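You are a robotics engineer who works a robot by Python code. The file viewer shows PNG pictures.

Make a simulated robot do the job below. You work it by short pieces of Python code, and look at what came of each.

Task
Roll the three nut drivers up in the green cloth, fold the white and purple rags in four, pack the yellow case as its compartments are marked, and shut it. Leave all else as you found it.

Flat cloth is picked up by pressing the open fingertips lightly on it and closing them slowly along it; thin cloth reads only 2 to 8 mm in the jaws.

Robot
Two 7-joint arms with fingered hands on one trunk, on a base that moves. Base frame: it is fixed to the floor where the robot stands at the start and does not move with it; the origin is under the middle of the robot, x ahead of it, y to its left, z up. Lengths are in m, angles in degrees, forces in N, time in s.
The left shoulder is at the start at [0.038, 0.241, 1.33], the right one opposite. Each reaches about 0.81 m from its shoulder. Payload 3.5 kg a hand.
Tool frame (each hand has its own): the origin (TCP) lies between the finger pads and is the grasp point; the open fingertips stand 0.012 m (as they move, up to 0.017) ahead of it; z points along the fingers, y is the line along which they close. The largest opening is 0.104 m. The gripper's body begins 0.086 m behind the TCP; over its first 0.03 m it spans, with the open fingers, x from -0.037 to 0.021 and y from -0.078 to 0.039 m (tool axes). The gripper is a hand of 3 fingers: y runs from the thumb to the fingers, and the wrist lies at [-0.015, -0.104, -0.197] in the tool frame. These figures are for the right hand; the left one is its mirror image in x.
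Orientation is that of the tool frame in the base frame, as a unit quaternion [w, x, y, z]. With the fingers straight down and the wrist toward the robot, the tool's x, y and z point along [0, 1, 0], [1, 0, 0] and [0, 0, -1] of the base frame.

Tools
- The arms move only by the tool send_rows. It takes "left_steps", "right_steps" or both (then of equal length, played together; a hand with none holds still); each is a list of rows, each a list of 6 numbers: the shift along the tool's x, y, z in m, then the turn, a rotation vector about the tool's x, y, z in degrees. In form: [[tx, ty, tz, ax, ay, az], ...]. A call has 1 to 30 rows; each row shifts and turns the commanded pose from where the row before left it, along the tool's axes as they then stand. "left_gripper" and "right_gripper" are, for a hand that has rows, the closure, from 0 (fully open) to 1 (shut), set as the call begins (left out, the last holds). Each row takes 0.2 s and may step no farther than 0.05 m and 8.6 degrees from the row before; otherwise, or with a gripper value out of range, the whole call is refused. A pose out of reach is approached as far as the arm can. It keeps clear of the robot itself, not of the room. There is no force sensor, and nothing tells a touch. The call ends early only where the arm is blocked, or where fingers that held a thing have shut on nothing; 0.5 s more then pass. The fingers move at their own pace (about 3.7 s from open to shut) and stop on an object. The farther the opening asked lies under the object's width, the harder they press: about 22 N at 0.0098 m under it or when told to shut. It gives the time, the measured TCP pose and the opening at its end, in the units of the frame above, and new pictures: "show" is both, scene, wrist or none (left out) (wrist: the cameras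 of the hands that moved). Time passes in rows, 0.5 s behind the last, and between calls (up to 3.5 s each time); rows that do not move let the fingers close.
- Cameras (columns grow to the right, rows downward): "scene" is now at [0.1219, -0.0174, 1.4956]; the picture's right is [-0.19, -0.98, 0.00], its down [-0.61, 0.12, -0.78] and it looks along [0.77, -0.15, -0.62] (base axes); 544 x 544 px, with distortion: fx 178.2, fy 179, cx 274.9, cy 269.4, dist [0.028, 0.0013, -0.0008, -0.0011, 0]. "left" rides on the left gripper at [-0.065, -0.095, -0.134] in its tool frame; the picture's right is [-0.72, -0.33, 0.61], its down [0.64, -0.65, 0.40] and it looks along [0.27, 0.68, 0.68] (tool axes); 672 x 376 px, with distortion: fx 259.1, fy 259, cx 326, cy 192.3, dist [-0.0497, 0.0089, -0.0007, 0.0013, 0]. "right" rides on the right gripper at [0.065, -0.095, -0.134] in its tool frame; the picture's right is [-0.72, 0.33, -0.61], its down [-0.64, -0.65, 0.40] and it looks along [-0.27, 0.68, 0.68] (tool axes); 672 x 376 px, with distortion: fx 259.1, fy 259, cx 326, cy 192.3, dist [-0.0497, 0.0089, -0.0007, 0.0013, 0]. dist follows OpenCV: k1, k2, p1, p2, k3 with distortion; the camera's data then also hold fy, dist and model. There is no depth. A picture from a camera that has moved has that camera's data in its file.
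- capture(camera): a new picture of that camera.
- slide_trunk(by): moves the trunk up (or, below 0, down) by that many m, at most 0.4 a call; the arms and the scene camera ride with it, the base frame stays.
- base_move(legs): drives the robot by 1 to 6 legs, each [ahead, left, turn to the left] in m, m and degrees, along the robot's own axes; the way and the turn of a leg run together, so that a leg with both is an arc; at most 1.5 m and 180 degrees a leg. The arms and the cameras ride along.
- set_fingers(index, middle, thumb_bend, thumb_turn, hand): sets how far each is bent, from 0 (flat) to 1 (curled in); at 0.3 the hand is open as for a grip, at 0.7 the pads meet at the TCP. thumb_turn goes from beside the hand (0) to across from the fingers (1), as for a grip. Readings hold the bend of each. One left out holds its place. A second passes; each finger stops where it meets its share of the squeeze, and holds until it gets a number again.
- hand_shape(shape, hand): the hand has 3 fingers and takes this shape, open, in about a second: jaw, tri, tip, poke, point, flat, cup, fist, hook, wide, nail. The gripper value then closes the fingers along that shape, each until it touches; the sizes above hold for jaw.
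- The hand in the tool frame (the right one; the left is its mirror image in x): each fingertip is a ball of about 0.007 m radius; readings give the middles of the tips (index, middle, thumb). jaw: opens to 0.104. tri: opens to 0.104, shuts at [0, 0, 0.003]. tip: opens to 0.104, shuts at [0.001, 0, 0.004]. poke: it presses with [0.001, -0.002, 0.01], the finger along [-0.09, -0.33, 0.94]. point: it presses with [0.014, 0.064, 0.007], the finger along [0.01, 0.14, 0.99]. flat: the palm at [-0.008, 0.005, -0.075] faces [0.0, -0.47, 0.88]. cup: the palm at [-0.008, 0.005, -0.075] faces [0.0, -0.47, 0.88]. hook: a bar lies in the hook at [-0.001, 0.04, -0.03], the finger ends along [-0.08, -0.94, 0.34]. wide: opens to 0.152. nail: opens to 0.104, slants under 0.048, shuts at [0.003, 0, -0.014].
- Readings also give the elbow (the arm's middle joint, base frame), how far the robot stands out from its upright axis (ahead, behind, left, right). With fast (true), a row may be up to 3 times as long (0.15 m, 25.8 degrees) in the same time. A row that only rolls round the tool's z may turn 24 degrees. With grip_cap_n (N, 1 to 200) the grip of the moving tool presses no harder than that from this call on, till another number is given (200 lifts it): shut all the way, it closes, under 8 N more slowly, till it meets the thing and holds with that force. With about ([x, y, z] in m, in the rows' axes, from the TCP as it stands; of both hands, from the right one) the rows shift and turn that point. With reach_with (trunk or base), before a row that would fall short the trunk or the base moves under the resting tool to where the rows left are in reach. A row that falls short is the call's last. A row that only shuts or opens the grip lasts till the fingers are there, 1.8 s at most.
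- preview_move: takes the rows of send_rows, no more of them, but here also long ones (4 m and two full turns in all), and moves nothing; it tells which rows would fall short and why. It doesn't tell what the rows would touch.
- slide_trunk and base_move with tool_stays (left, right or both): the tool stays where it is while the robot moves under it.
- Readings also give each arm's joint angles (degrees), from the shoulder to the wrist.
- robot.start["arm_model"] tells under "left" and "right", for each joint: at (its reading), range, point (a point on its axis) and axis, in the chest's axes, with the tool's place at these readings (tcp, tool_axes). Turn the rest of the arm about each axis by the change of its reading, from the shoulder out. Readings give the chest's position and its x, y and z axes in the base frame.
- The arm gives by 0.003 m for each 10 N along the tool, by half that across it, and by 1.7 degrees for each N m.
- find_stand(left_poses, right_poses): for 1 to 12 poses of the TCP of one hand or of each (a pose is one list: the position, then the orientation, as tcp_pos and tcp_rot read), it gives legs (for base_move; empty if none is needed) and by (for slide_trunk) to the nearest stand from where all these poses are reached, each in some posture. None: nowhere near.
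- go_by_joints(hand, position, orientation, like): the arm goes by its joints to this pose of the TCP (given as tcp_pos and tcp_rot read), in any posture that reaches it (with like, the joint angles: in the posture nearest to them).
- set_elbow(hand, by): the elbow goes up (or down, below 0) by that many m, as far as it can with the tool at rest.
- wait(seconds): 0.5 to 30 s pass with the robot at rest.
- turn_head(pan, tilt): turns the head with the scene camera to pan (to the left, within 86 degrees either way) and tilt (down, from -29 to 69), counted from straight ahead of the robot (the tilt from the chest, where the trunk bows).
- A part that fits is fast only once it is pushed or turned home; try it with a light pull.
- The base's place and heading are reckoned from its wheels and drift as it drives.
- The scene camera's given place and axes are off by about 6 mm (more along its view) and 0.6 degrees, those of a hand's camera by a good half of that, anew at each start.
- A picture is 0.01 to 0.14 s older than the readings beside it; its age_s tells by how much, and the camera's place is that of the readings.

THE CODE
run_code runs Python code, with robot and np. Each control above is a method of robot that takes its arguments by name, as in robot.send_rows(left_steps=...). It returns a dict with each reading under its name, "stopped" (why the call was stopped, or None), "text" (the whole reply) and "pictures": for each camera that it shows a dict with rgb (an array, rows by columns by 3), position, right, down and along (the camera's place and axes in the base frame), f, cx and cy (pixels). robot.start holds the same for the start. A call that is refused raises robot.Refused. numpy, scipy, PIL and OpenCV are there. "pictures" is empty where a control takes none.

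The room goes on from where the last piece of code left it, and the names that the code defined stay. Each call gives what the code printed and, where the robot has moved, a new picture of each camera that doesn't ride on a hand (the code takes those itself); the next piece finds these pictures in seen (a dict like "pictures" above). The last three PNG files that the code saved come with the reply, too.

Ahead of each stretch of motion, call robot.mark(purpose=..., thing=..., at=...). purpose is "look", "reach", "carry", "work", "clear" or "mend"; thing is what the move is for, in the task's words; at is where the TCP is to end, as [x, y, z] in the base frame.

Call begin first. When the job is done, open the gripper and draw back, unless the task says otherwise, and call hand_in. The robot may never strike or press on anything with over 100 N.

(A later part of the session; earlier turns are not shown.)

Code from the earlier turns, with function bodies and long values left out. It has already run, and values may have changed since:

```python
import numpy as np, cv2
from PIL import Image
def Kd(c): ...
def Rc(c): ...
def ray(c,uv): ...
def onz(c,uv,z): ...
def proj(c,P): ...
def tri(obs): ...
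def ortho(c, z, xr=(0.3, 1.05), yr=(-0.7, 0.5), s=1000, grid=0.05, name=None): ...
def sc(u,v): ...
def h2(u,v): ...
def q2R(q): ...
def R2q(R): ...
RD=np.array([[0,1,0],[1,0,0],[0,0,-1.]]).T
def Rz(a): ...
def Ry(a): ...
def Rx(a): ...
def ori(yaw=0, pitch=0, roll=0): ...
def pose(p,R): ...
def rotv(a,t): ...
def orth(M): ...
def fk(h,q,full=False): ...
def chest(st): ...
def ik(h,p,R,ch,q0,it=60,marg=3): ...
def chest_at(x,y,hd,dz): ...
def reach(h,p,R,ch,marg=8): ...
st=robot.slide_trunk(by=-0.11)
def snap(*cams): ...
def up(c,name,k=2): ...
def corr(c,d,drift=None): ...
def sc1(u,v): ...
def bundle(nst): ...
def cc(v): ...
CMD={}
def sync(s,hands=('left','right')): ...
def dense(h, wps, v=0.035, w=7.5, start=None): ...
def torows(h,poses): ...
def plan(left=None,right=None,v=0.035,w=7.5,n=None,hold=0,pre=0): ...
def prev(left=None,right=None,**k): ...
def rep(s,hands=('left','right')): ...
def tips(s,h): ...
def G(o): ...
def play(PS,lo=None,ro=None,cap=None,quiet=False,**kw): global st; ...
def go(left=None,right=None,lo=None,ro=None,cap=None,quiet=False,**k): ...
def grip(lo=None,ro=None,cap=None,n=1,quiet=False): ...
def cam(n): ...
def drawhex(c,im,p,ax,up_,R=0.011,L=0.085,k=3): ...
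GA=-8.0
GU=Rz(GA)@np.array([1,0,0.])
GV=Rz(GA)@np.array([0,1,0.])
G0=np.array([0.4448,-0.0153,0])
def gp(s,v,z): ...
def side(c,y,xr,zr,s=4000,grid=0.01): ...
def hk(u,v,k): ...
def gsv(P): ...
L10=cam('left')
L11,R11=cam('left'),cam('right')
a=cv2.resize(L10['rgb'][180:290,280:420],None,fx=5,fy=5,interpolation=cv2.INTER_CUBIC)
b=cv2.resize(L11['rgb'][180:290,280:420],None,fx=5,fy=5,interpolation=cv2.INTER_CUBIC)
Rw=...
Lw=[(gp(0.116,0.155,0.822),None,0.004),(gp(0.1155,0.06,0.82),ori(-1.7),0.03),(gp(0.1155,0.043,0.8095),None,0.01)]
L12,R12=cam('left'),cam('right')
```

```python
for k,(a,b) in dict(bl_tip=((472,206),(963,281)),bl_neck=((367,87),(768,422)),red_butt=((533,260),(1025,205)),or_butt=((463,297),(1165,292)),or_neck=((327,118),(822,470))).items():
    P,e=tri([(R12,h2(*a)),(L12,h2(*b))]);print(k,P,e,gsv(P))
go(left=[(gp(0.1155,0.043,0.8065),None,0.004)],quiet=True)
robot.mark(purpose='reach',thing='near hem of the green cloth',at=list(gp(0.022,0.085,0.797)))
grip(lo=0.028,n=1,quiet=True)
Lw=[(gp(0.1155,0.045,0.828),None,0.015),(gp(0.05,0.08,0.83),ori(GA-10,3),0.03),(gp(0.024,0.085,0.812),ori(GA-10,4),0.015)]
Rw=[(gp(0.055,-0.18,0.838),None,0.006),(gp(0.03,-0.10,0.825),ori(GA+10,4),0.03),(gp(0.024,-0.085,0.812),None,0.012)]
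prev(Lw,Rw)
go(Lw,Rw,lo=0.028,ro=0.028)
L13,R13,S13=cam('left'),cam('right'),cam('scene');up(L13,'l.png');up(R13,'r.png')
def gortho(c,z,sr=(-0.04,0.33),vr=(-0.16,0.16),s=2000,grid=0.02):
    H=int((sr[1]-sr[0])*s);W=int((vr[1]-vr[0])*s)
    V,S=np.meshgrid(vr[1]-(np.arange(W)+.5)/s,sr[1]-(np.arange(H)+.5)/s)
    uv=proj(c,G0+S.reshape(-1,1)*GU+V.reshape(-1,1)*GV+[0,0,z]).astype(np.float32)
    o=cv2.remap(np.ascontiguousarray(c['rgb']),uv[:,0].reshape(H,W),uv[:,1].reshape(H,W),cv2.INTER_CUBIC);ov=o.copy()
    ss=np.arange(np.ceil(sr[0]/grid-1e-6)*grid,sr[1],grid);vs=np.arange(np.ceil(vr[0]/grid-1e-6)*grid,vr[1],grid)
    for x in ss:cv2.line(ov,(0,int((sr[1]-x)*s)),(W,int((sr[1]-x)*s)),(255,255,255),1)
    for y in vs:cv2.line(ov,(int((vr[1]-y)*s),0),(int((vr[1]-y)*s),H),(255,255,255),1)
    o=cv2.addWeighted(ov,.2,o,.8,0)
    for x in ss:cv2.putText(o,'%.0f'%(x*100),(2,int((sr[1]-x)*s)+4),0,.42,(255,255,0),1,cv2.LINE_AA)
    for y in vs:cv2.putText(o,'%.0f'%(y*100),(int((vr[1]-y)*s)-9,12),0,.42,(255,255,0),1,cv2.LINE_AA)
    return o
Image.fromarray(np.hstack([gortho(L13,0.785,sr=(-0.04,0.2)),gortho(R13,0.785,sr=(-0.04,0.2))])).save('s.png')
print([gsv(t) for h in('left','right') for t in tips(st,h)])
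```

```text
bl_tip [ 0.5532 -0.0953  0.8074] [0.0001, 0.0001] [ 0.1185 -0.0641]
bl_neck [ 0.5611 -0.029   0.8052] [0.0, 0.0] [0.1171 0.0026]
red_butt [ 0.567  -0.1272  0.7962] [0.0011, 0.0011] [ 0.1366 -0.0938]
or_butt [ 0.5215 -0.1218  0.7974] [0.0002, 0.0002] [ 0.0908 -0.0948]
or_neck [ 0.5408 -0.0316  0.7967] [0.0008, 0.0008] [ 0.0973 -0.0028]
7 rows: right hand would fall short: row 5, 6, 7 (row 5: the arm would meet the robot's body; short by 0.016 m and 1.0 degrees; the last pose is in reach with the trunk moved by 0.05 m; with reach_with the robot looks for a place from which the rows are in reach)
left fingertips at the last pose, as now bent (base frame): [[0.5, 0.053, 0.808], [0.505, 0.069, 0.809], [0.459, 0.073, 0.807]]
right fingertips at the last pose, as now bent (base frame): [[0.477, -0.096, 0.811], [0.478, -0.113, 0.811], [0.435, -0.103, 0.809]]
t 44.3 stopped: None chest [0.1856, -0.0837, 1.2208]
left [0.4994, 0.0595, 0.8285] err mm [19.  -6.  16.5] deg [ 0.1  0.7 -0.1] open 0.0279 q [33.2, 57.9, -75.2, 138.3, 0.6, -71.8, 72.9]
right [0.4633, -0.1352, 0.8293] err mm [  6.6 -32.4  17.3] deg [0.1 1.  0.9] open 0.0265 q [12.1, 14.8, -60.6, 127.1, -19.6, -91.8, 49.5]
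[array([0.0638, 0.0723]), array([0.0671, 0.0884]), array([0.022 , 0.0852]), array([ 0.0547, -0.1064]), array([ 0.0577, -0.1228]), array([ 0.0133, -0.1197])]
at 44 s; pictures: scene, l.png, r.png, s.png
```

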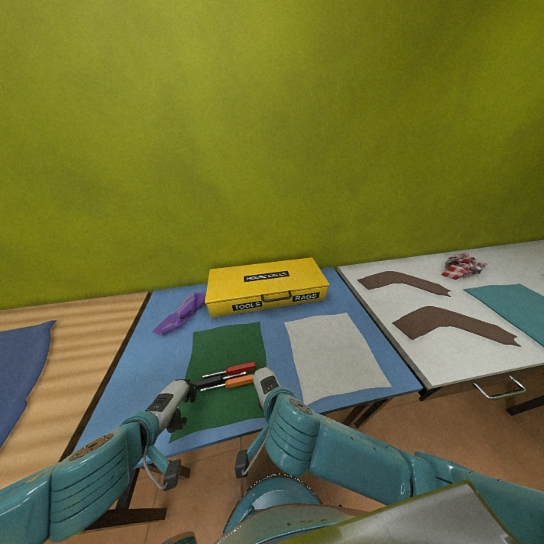

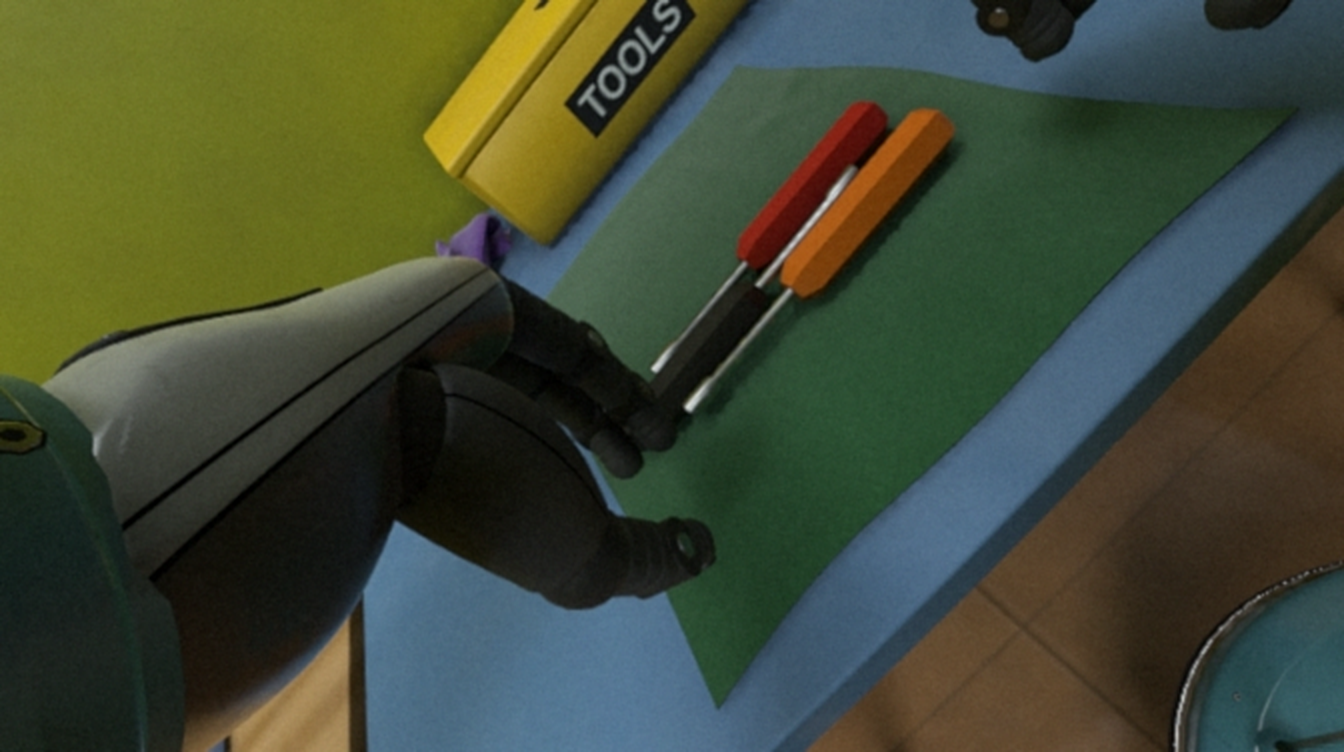

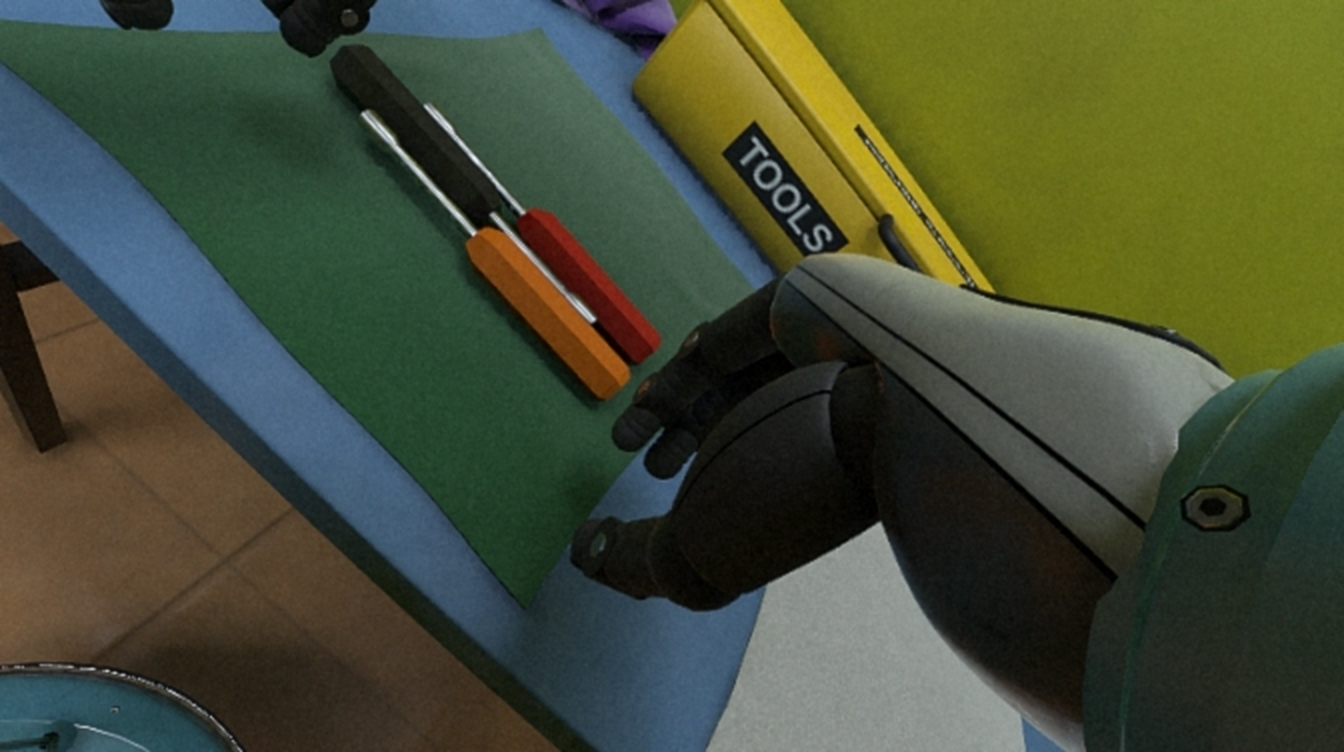

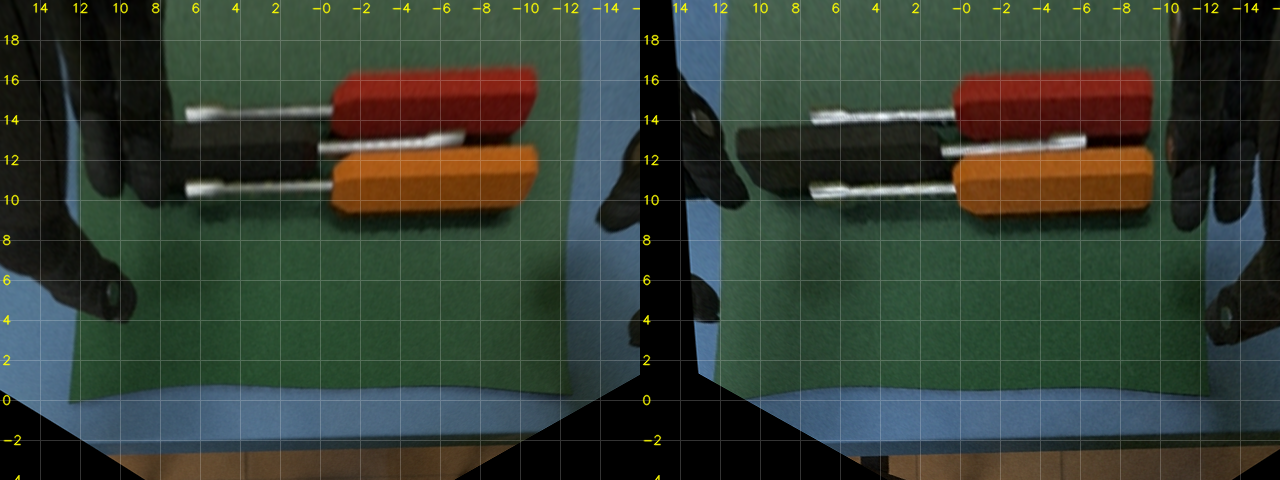

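```python
print(st['text'])
sync(st)
LP=[pose(gp(0.024,0.085,0.797),ori(GA-10,4)),pose(gp(0.16,0.085,0.82),ori(GA-10,-35)),pose(gp(0.05,0.10,0.80),ori(GA-22,15)),pose(gp(0.24,0.10,0.80),ori(GA-22,15)),pose(gp(0.28,0.085,0.797),ori(GA-10,0))]
RP=[pose(gp(0.024,-0.085,0.797),ori(GA+10,4)),pose(gp(0.16,-0.085,0.82),ori(GA+10,-35)),pose(gp(0.05,-0.10,0.80),ori(GA+22,15)),pose(gp(0.24,-0.10,0.80),ori(GA+22,15)),pose(gp(0.28,-0.085,0.797),ori(GA+10,0))]
print(robot.find_stand(left_poses=LP,right_poses=RP)['text'])
def chest_from(s,dx=0,dy=0,dh=0):
    cp,cR=chest(s);b=np.array(s['robot x, y, heading']);B=np.array([b[0],b[1],0]);Z=Rz(dh)
    return B+Rz(b[2])@np.array([dx,dy,0])+Z@(cp-B),Z@cR
for dx in(-0.05,-0.08,-0.11):
  for dy in(0.05,0.09):
    ch=chest_from(st,dx,dy)
    print(dx,dy,[round(float(reach(h,P[:3],q2R(P[3:]),ch,marg=8)[1]),3) for h,PP in(('left',LP),('right',RP)) for P in PP])
```

```text
t: 44.3
left_tcp_pos: [0.4994, 0.0595, 0.8285]
left_tcp_rot: [0.024, 0.809, 0.587, 0.016]
left_opening: 0.0279
left_shape: jaw
left_bend: [0.6, 0.59, 0.6, 1.0]
left_fingertips: [[-0.0057, 0.0213, 0.0034], [0.0107, 0.0217, 0.0039], [-0.0003, -0.0222, 0.003]]
left_joint angles: [33.2, 57.9, -75.2, 138.3, 0.6, -71.8, 72.9]
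left_elbow: [0.345, 0.3829, 1.057]
right_tcp_pos: [0.4633, -0.1352, 0.8293]
right_tcp_rot: [0.017, 0.689, 0.725, 0.02]
right_opening: 0.0265
right_shape: jaw
right_bend: [0.59, 0.59, 0.6, 1.0]
right_fingertips: [[0.0058, 0.021, 0.0039], [-0.0108, 0.0208, 0.0045], [0.0006, -0.0222, 0.0025]]
right_joint angles: [12.1, 14.8, -60.6, 127.1, -19.6, -91.8, 49.5]
right_elbow: [0.216, -0.382, 0.923]
right hand out of reach, approached as far as the arm can: row 5 (row 5: the arm would meet the robot's body; short by 0.016 m and 1.0 degrees)
left joints allow a turn about the tool's z of: [290.0, -50.0]
right joints allow a turn about the tool's z of: [0.0, -280.0]
trunk travel left (down, up): [-0.316, 0.438]
robot x, y, heading: [0.1461, -0.0772, -6.1]
stands out: [0.4, 0.24, 0.55, 0.36]
chest position: [0.1856, -0.0837, 1.2208]
chest axes: [[0.9875, -0.1064, -0.1159], [0.1071, 0.9942, 0.0], [0.1152, -0.0124, 0.9933]]
head pan, tilt: [-11.1, 38.4]
legs: [[0.0, 0.075, 0.0]]
by: 0.0
-0.05 0.05 [0.0, 0.0, 0.0, 0.0, 0.0, 0.0, 0.0, 0.0, 0.0, 0.0]
-0.05 0.09 [0.0, 0.0, 0.0, 0.0, 0.0, 0.0, 0.0, 0.0, 0.0, 0.0]
-0.08 0.05 [0.0, 0.0, 0.0, 0.0, 0.0, 0.0, 0.0, 0.0, 0.0, 0.0]
-0.08 0.09 [0.0, 0.0, 0.0, 0.0, 0.0, 0.0, 0.0, 0.0, 0.0, 0.0]
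-0.11 0.05 [0.0, 0.0, 0.0, 0.0, 0.0, 0.0, 0.003, 0.0, 0.0, 0.003]
-0.11 0.09 [0.0, 0.0, 0.0, 0.0, 0.0, 0.0, 0.0, 0.0, 0.0, 0.0]
at 44 s; pictures: scene
```

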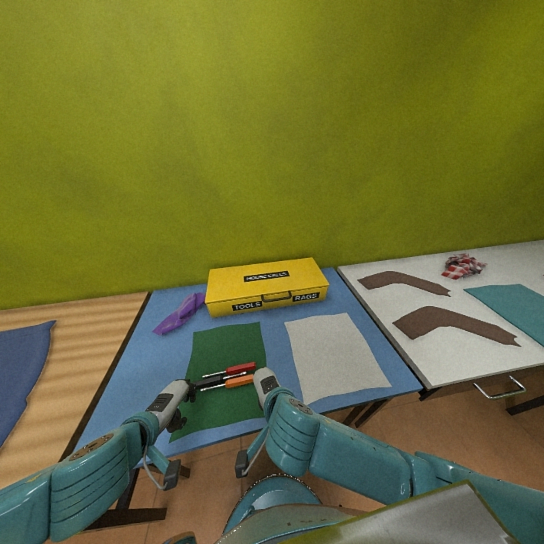

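```python
def play(PS,lo=None,ro=None,cap=None,quiet=False,check=True,**kw):
    global st
    N=len(list(PS.values())[0])
    for i in range(0,N,30):
        a={h+'_steps':torows(h,x[i:i+30]) for h,x in PS.items()}
        if check:
            o=robot.preview_move(**a)
            if 'every row is in reach' not in o['text']:
                print(o['text']);raise RuntimeError('preview')
        if lo is not None:a['left_gripper']=G(lo)
        if ro is not None:a['right_gripper']=G(ro)
        if cap is not None:a['grip_cap_n']=cap
        st=robot.send_rows(**a,**kw)
        for h,x in PS.items():CMD[h]=x[i:i+30][-1]
        if st['stopped'] or 'out of reach' in st['text']:
            rep(st,PS.keys());print([l for l in st['text'].split('\n') if 'reach' in l]);sync(st,PS.keys());raise RuntimeError('stopped')
    if not quiet:rep(st,PS.keys())
    return st
def go(left=None,right=None,lo=None,ro=None,cap=None,quiet=False,check=True,**k):
    return play(plan(left,right,**k)[0],lo,ro,cap,quiet,check)
def grip(lo=None,ro=None,cap=None,n=1,quiet=False):
    return play({h:[CMD[h]]*n for h,o in(('left',lo),('right',ro)) if o is not None},lo,ro,cap,quiet,False)
st=robot.base_move(legs=[[-0.05,0.09,0]],tool_stays='both');sync(st);rep(st);print(st['robot x, y, heading'],st['left_elbow'],st['right_elbow'])
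L14,R14=cam('left'),cam('right')
Image.fromarray(np.hstack([gortho(L14,0.785,sr=(-0.04,0.2)),gortho(R14,0.785,sr=(-0.04,0.2))])).save('s.png')
Lw=[(gp(0.026,0.085,0.81),ori(GA-10,4),0.015),(gp(0.026,0.085,0.796),None,0.005)]
Rw=[(gp(0.026,-0.085,0.81),ori(GA+10,4),0.015),(gp(0.026,-0.085,0.796),None,0.005)]
prev(Lw+[(gp(0.08,0.085,0.85),ori(GA-10,-20)),(gp(0.16,0.085,0.82),ori(GA-10,-45))],Rw+[(gp(0.08,-0.085,0.85),ori(GA+10,-20)),(gp(0.16,-0.085,0.82),ori(GA+10,-45))])
```

```text
t 47.1 stopped: None chest [0.1457, 0.0091, 1.2216]
left [0.5003, 0.0575, 0.8286] err mm [0. 0. 0.] deg [0. 0. 0.] open 0.0279 q [40.2, 36.1, -74.9, 125.5, 4.6, -81.5, 68.6]
right [0.464, -0.1378, 0.8297] err mm [0. 0. 0.] deg [0. 0. 0.] open 0.0265 q [13.6, 29.5, -47.5, 129.9, -3.4, -82.9, 47.2]
[0.1036, 0.0128, -6.1] [0.357, 0.385, 1.007] [0.178, -0.367, 0.951]
13 rows: every row is in reach
left fingertips at the last pose, as now bent (base frame): [[0.624, 0.037, 0.802], [0.63, 0.053, 0.802], [0.598, 0.052, 0.833]]
right fingertips at the last pose, as now bent (base frame): [[0.603, -0.115, 0.803], [0.604, -0.132, 0.803], [0.574, -0.122, 0.834]]
at 47 s; pictures: scene, s.png
```

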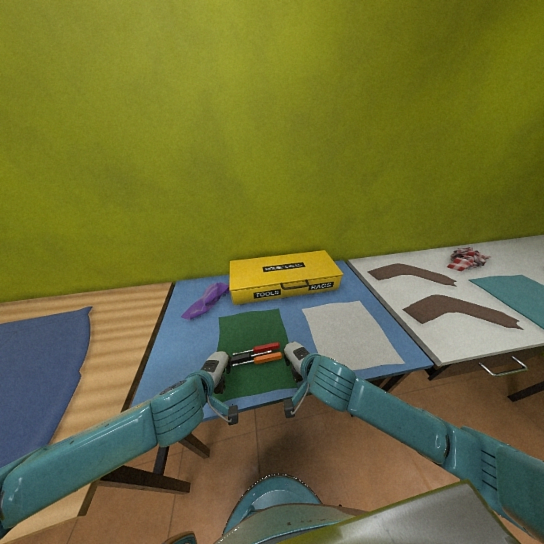

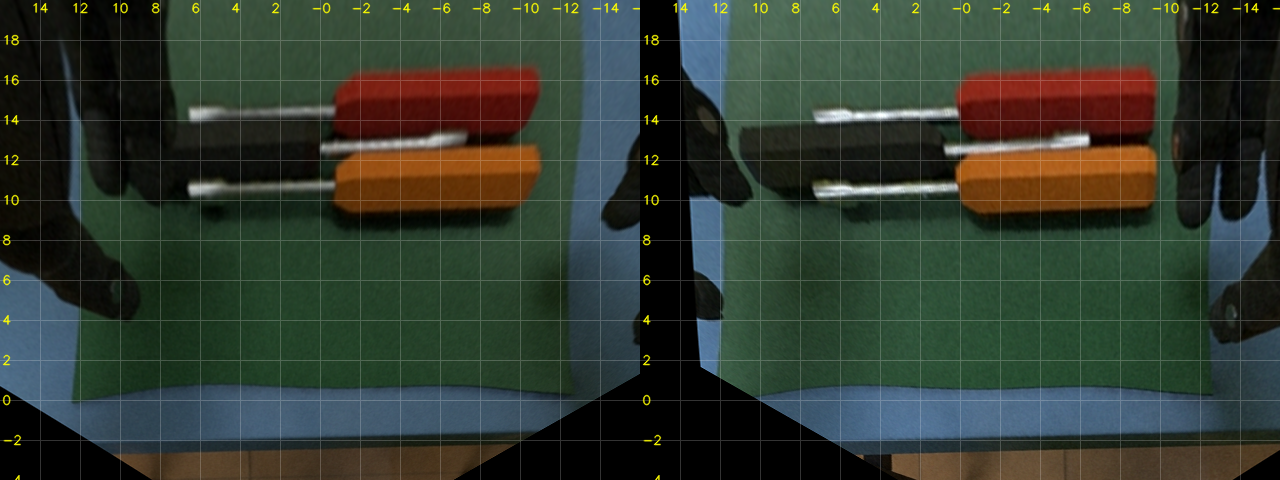

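```python
Lw=[(gp(0.027,0.085,0.808),ori(GA-10,2),0.015),(gp(0.027,0.085,0.7935),None,0.005)]
Rw=[(gp(0.028,-0.085,0.808),ori(GA+10,2),0.015),(gp(0.028,-0.085,0.7935),None,0.005)]
go(Lw,Rw)
print([np.r_[gsv(t),t[2]] for h in('left','right') for t in tips(st,h)])
def both(name='l.png',k=1.5,crop=None):
    global LC,RC
    LC,RC=cam('left'),cam('right')
    a,b=LC['rgb'],RC['rgb']
    if crop: a=a[crop[0]:crop[1],crop[2]:crop[3]];b=b[crop[0]:crop[1],672-crop[3]:672-crop[2]]
    im=np.vstack([a,b]);im=np.clip((im/255.)**0.75*270,0,255).astype(np.uint8)
    Image.fromarray(im).resize((int(im.shape[1]*k),int(im.shape[0]*k)),Image.LANCZOS).save(name)
both()
```

```text
t 48.6 stopped: None chest [0.1454, 0.0096, 1.2217]
left [0.483, 0.0652, 0.7935] err mm [-0.4  0.1  0. ] deg [-0.1 -0.  -0.1] open 0.0279 q [35.9, 37.0, -76.8, 122.9, 0.3, -77.4, 70.1]
right [0.4607, -0.1032, 0.7936] err mm [0.  0.2 0.1] deg [-0.2 -0.3 -0.1] open 0.0265 q [12.4, 23.4, -52.1, 122.0, -10.5, -80.1, 49.1]
[array([0.0467, 0.0757, 0.7909]), array([0.05  , 0.0917, 0.7904]), array([0.0048, 0.0886, 0.7897]), array([ 0.0478, -0.0755,  0.7905]), array([ 0.0505, -0.0919,  0.79  ]), array([ 0.0061, -0.0881,  0.7902])]
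at 49 s; pictures: scene, l.png
```

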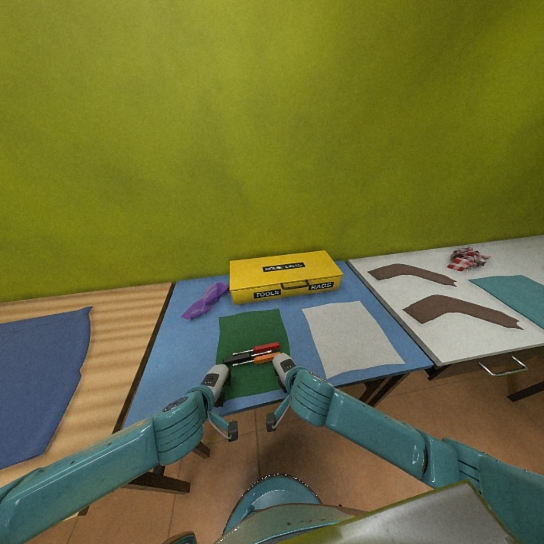

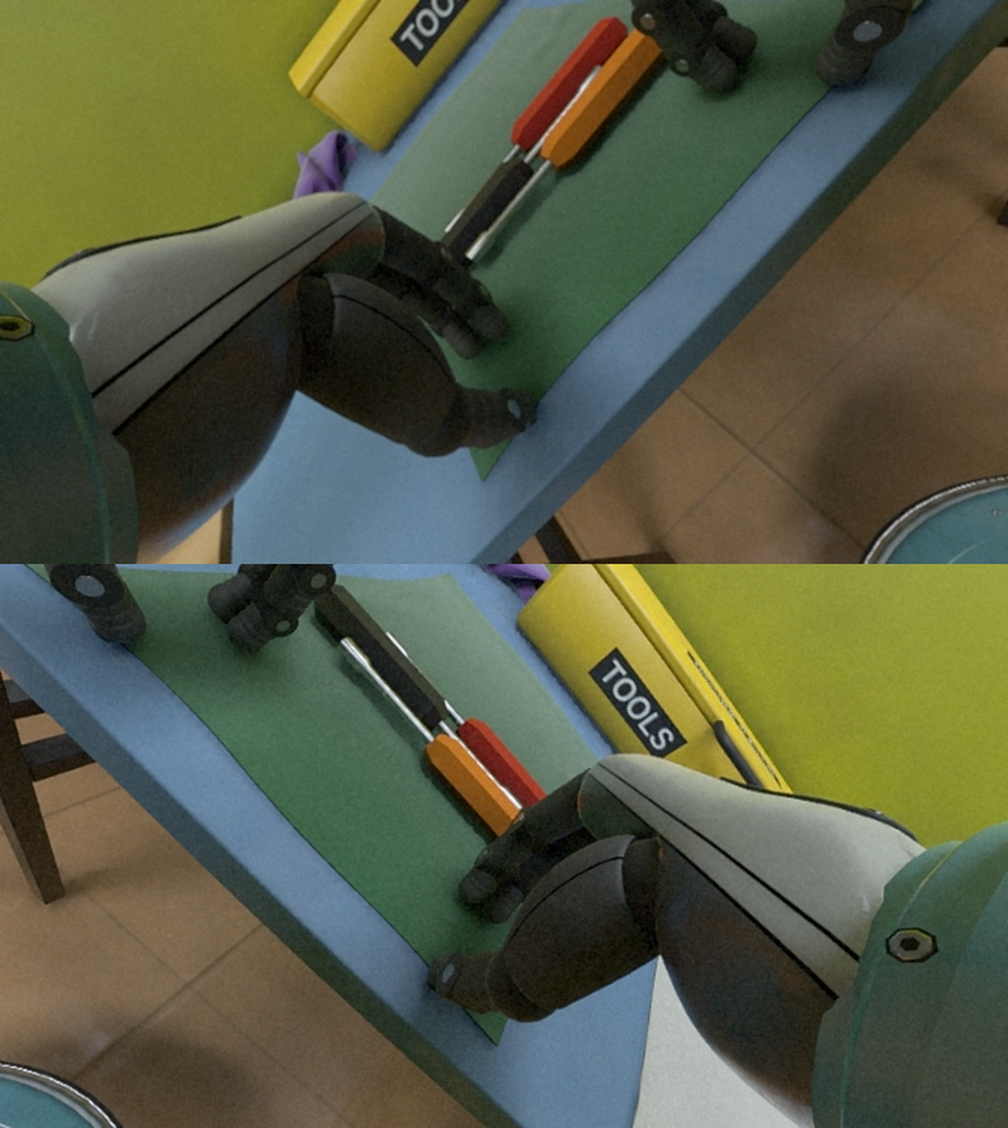

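```python
robot.mark(purpose='work',thing='green cloth hem',at=list(gp(0.036,0.085,0.792)))
go([(gp(0.027,0.085,0.792),None)],[(gp(0.028,-0.085,0.792),None)],n=1)
go([(gp(0.036,0.0835,0.7918),None)],[(gp(0.037,-0.0835,0.7918),None)],n=5,hold=3,lo=0,ro=0,cap=10)
print([np.r_[gsv(t),t[2]] for h in('left','right') for t in tips(st,h)])
both()
```

```text
t 49.3 stopped: None chest [0.1451, 0.0097, 1.2217]
left [0.4828, 0.0652, 0.793] err mm [-0.6  0.1  1. ] deg [-0.1 -0.  -0.1] open 0.0282 q [35.9, 37.0, -76.7, 122.7, 0.3, -77.3, 70.1]
right [0.4606, -0.1032, 0.7931] err mm [-0.1  0.2  1.1] deg [-0.2 -0.3 -0.1] open 0.0265 q [12.4, 23.4, -52.1, 121.9, -10.4, -80.0, 49.1]
t 51.4 stopped: None chest [0.1452, 0.0097, 1.2216]
left [0.4925, 0.0626, 0.7927] err mm [0.4 0.2 0.9] deg [-0.1 -0.2 -0.1] open 0.0 q [36.7, 36.3, -76.1, 121.1, 1.3, -76.5, 69.4]
right [0.4693, -0.1018, 0.7931] err mm [-0.5  1.3  1.3] deg [-0.2 -0.3 -0.1] open 0.0 q [13.5, 22.6, -51.7, 120.5, -9.6, -79.7, 48.6]
[array([0.0405, 0.0775, 0.7889]), array([0.0365, 0.0947, 0.7901]), array([0.032 , 0.0843, 0.7896]), array([ 0.0333, -0.0755,  0.7907]), array([ 0.0423, -0.093 ,  0.7888]), array([ 0.0297, -0.0845,  0.7889])]
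at 52 s; pictures: scene, l.png
```

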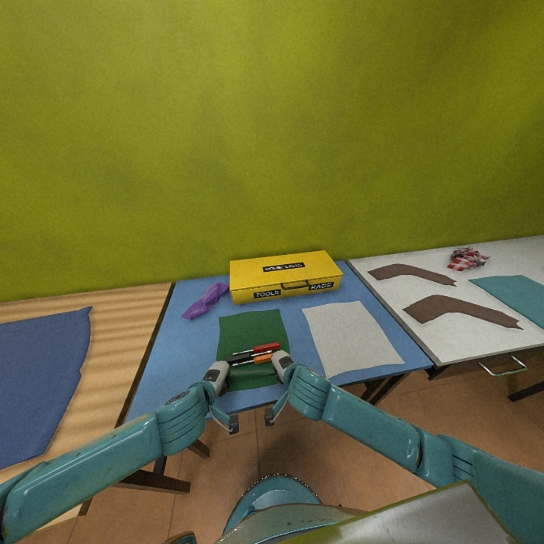

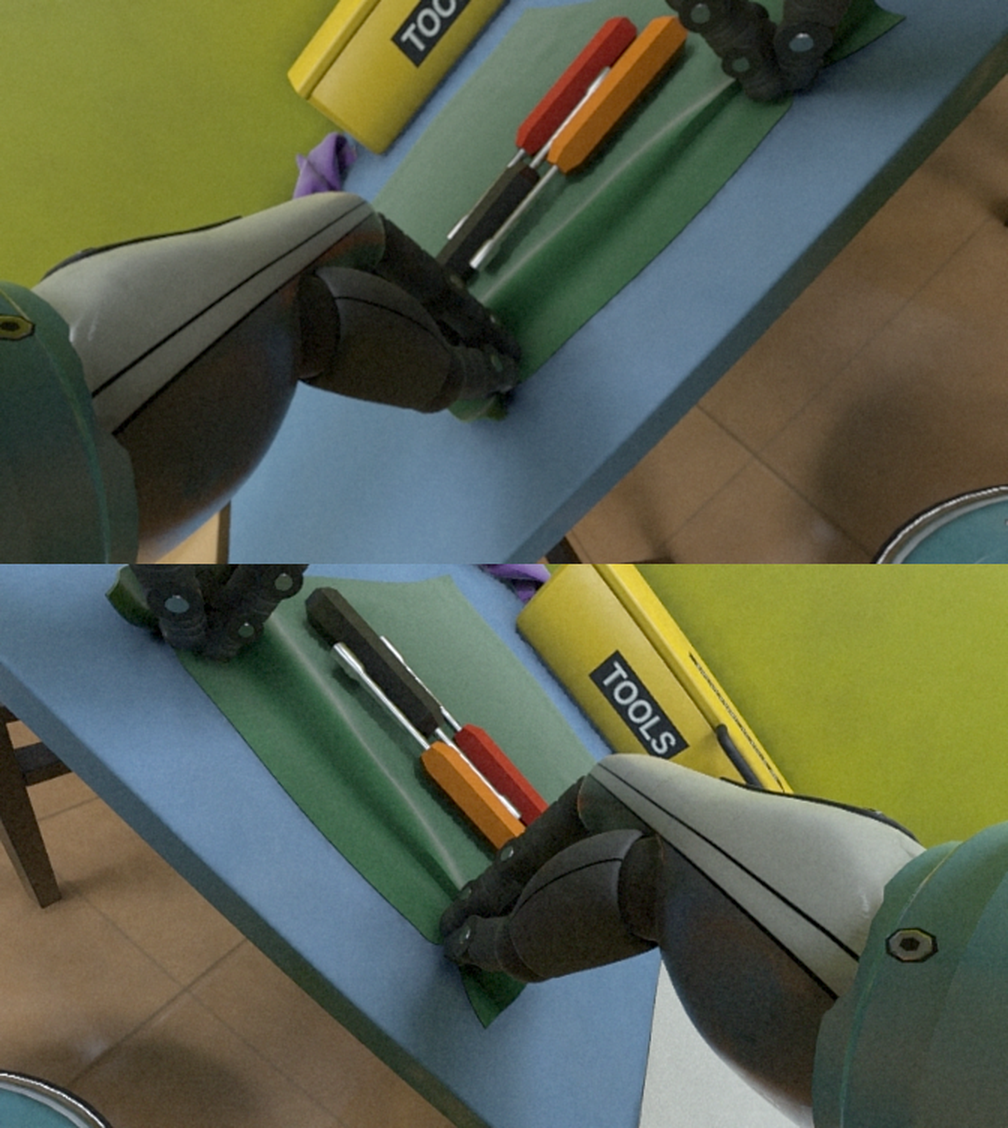

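```python
def sym(s,v,z,pitch,yaw=10,sp=None):
    l=(gp(s,v,z),Rz(GA)@Ry(-pitch)@Rz(-yaw)@RD);r=(gp(s,-v,z),Rz(GA)@Ry(-pitch)@Rz(yaw)@RD)
    return (l+(sp,),r+(sp,)) if sp else (l,r)
def gosym(L,**k):
    W=[sym(*x) for x in L];return go([w[0] for w in W],[w[1] for w in W],**k)
gosym([(0.041,0.0835,0.81,0,10,0.008),(0.068,0.0835,0.838,-12,10,0.012)])
both()
```

```text
t 53.4 stopped: None chest [0.1454, 0.0097, 1.2219]
left [0.5229, 0.058, 0.8384] err mm [-0.9  0.1  0.4] deg [-0.1 -0.1  0. ] open 0.0 q [48.2, 32.7, -68.3, 115.7, 30.0, -84.4, 60.1]
right [0.5003, -0.1062, 0.8383] err mm [-0.2  1.3  0.3] deg [ 0.1 -0.2  0. ] open 0.0 q [25.9, 16.3, -42.5, 115.8, 11.9, -96.6, 40.1]
at 53 s; pictures: scene, l.png
```

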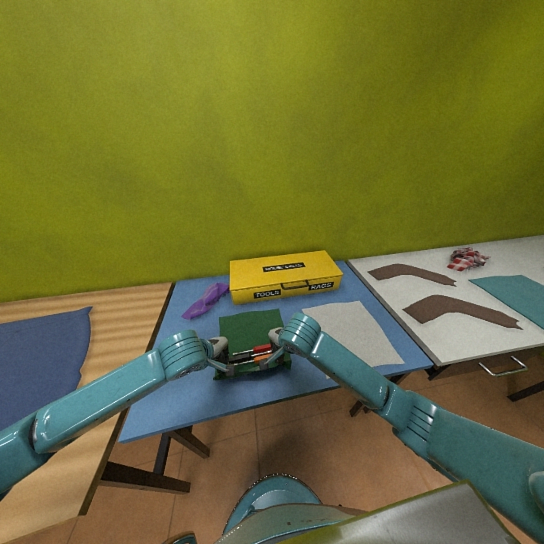

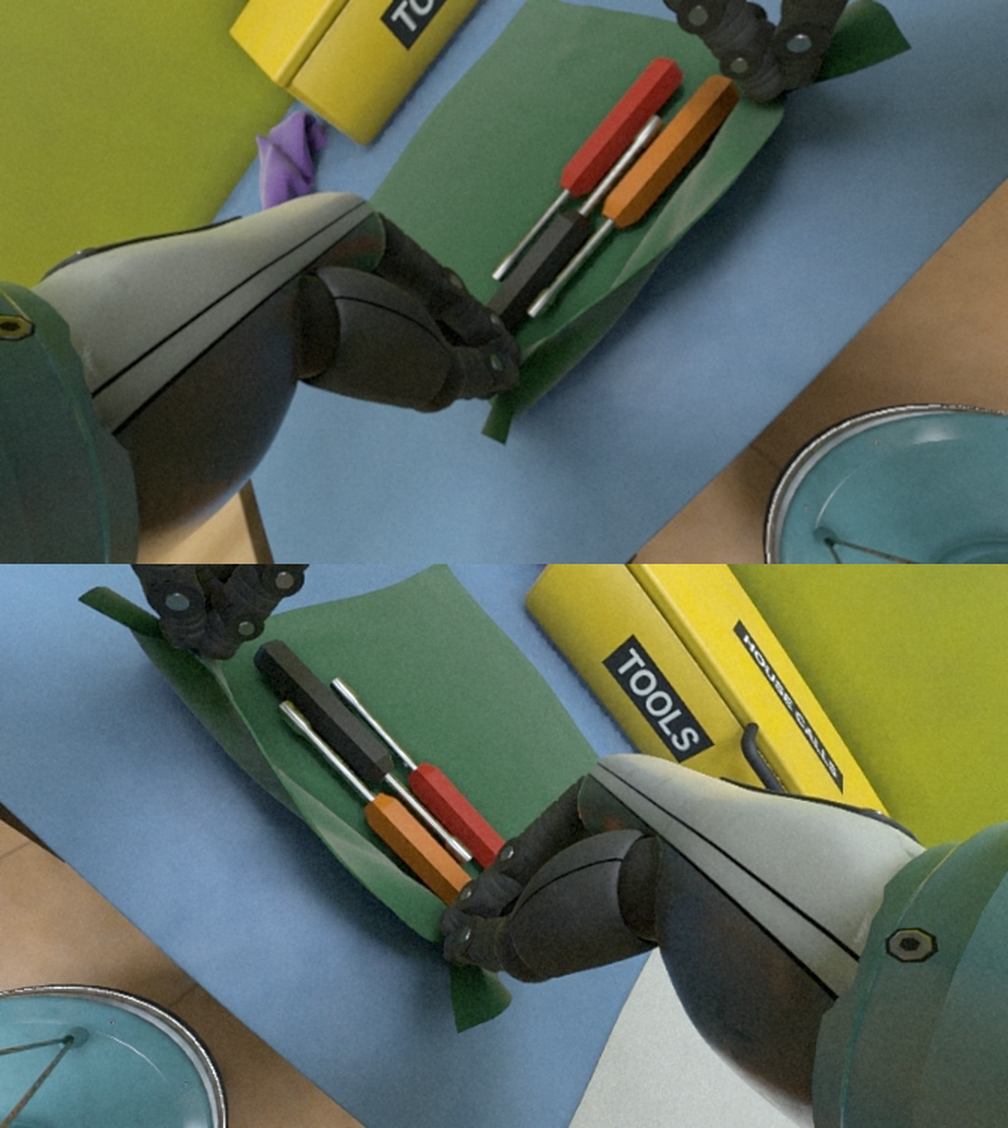

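```python
gosym([(0.098,0.0845,0.839,-24,10,0.012),(0.133,0.085,0.823,-35,10,0.010)])
both()
```

```text
t 55.2 stopped: None chest [0.1451, 0.0096, 1.2216]
left [0.5877, 0.051, 0.8236] err mm [-0.6  0.6  0.6] deg [-0.1 -0.1 -0.1] open 0.0 q [59.3, 18.3, -63.3, 75.0, 55.8, -86.2, 37.4]
right [0.5641, -0.1172, 0.8237] err mm [-0.6  0.8  0.7] deg [ 0.2 -0.2  0.1] open 0.0 q [48.2, 11.0, -43.9, 76.9, 38.7, -96.5, 33.4]
at 55 s; pictures: scene, l.png
```

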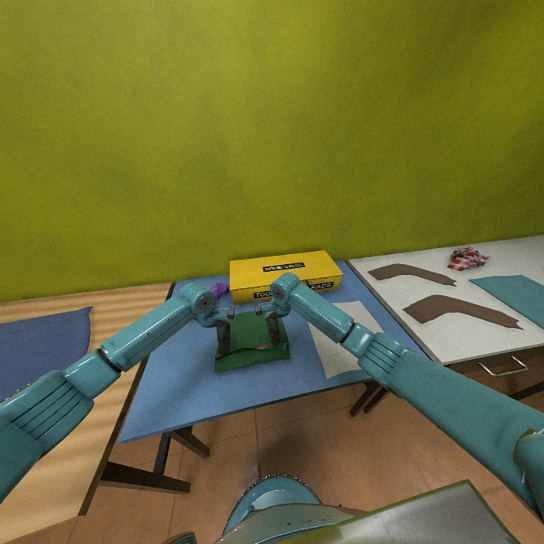

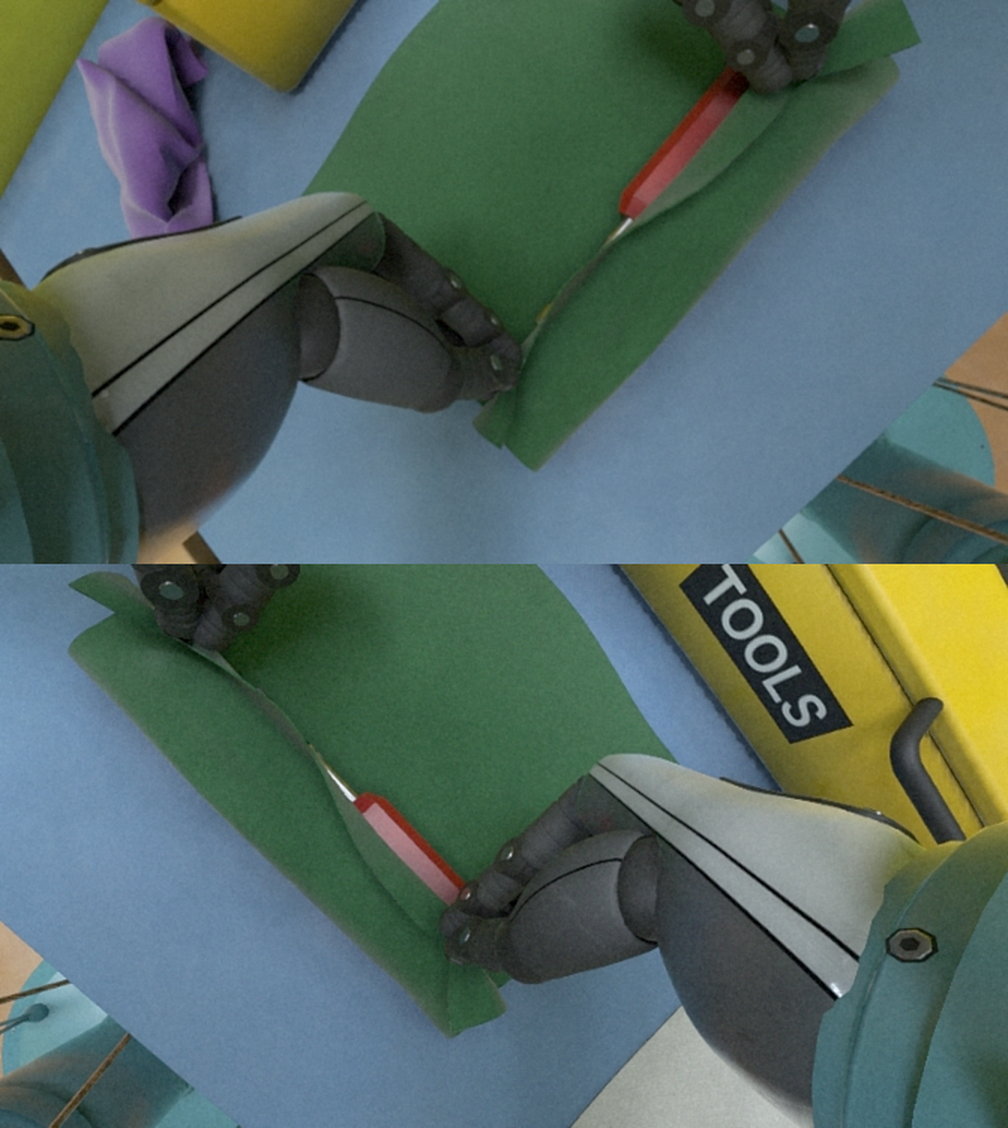

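```python
def g2(z=0.796,sr=(0.04,0.24),name='s.png',s=2000,cams=None):
    im=np.hstack([gortho(c,z,sr=sr,s=s) for c in (cams or(LC,RC))]);Image.fromarray(np.clip((im/255.)**0.75*270,0,255).astype(np.uint8)).save(name)
g2()
def t2(a,b,k=1.5):
    P,e=tri([(LC,hk(*a,k)),(RC,hk(b[0],b[1]-376*k,k))]);print(np.r_[gsv(P),P[2]],e);return P
t2((628,217),(356,800));t2((537,470),(70,653));t2((898,70),(455,1036));t2((918,42),(505,1015));t2((502,447),(112,612))
```

```text
[ 0.1345 -0.0043  0.7963] [0.0008, 0.0008]
[0.085  0.1167 0.8013] [0.0, 0.0]
[ 0.0903 -0.1258  0.7951] [0.0001, 0.0001]
[ 0.1063 -0.122   0.8189] [0.011, 0.011]
[0.1069 0.12   0.8038] [0.0021, 0.0021]
at 55 s; pictures: s.png
```

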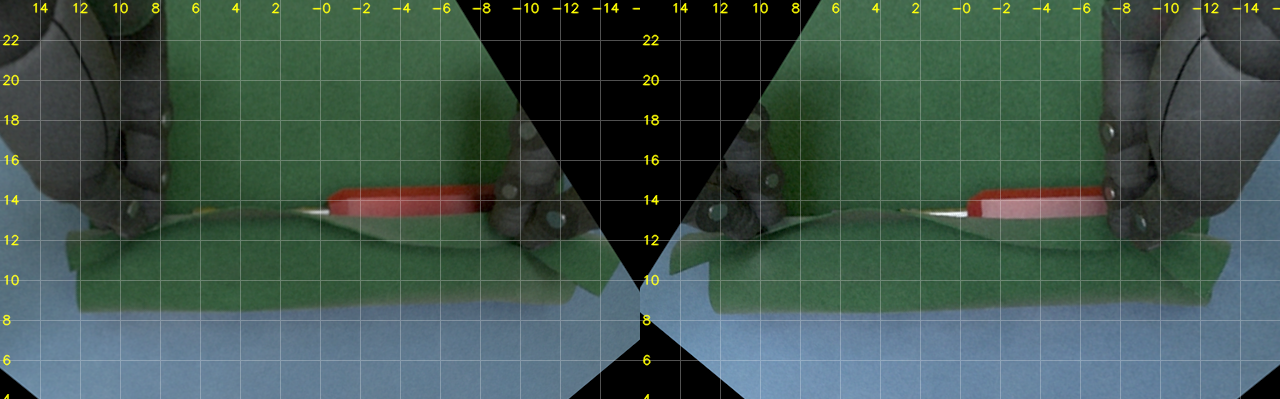

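```python
gosym([(0.143,0.085,0.822,-35,10,0.005)],quiet=True)
gosym([(0.146,0.085,0.823,-35,10,0.001),(0.165,0.085,0.818,-28,10,0.006),(0.19,0.085,0.813,-15,10,0.008),(0.20,0.085,0.835,-8,10,0.012)],lo=0.028,ro=0.028)
both();g2()
```

```text
t 60.3 stopped: None chest [0.1457, 0.0096, 1.2211]
left [0.6543, 0.0417, 0.8356] err mm [-0.4  0.7  0.6] deg [-0.1 -0.1 -0.1] open 0.0259 q [57.8, 23.4, -66.3, 86.5, 35.0, -70.8, 46.0]
right [0.6311, -0.1267, 0.8351] err mm [0.1 0.6 0.1] deg [ 0.1 -0.   0.2] open 0.0269 q [46.8, 16.8, -50.0, 87.8, 23.3, -79.0, 39.6]
at 60 s; pictures: scene, l.png, s.png
```

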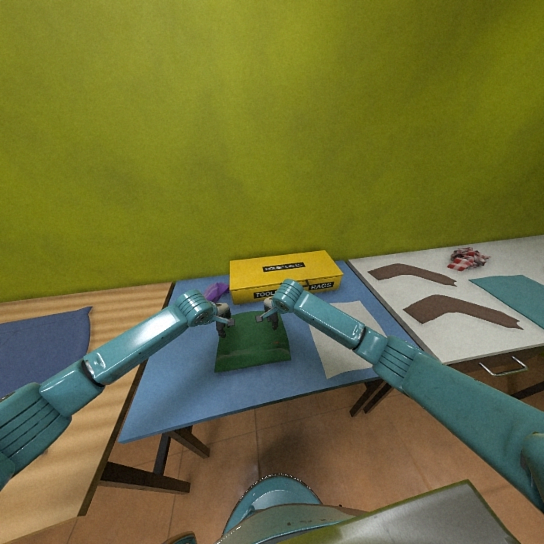

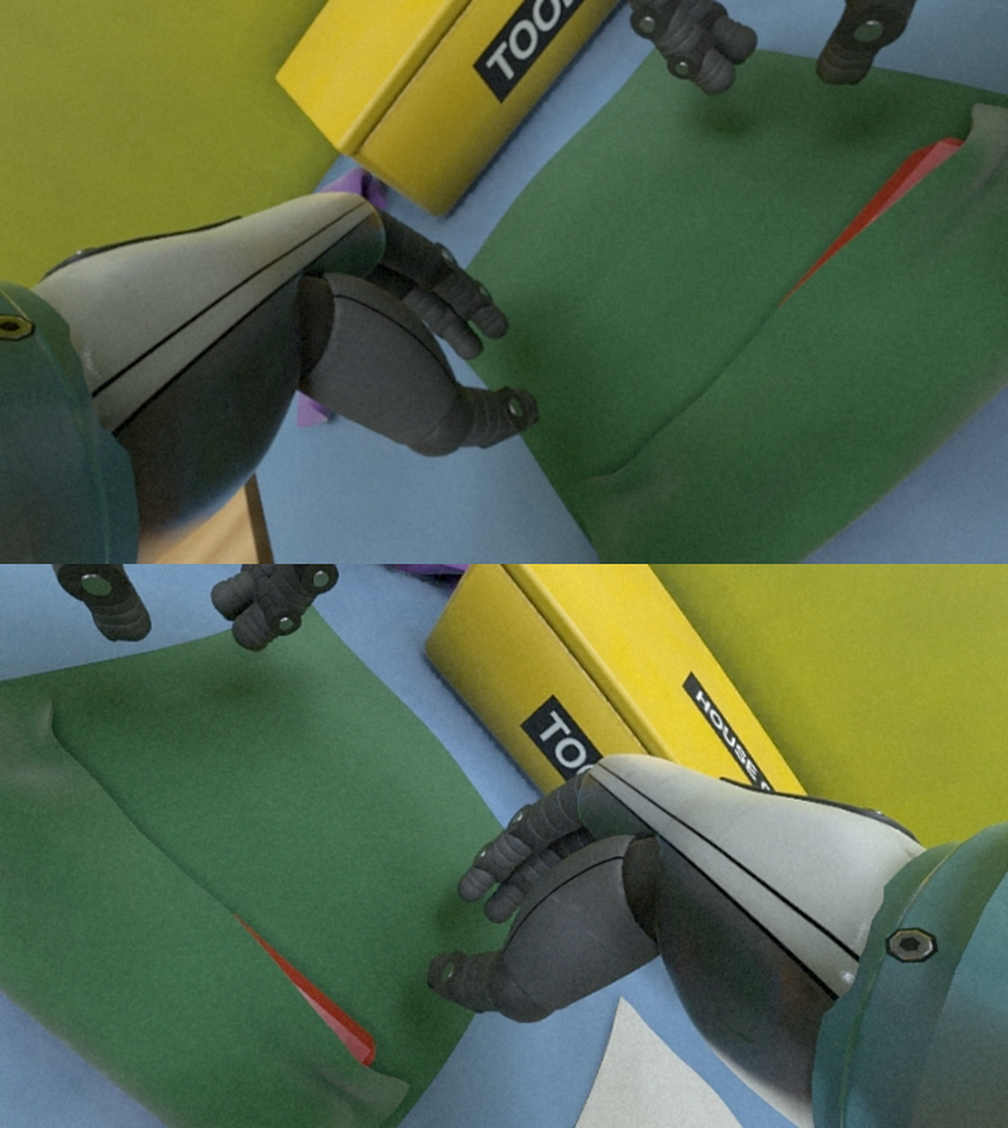

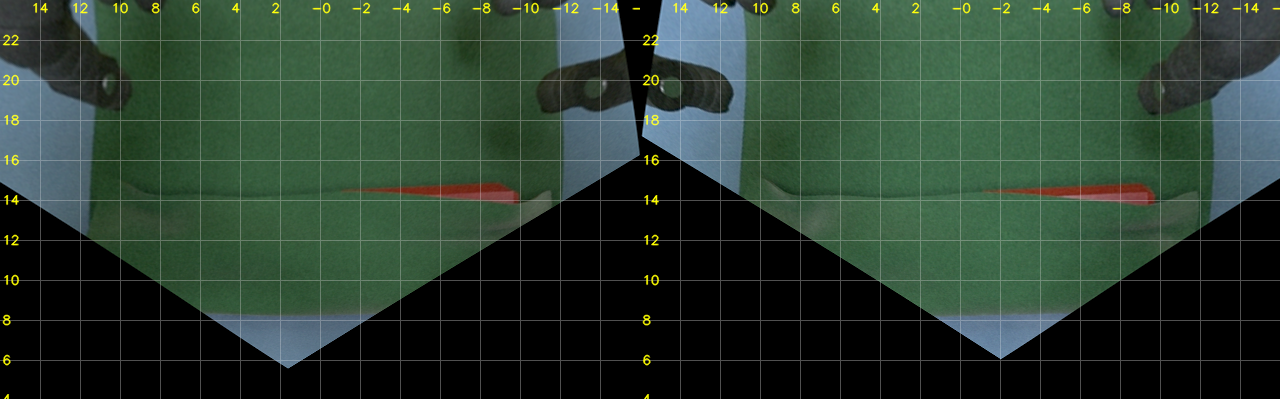

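```python
g2(z=0.785,sr=(0.1,0.36))
SC=cam('scene');Image.fromarray(gortho(SC,0.795,sr=(0.0,0.36))).save('r.png')
```

```text
at 60 s; pictures: s.png, r.png
```

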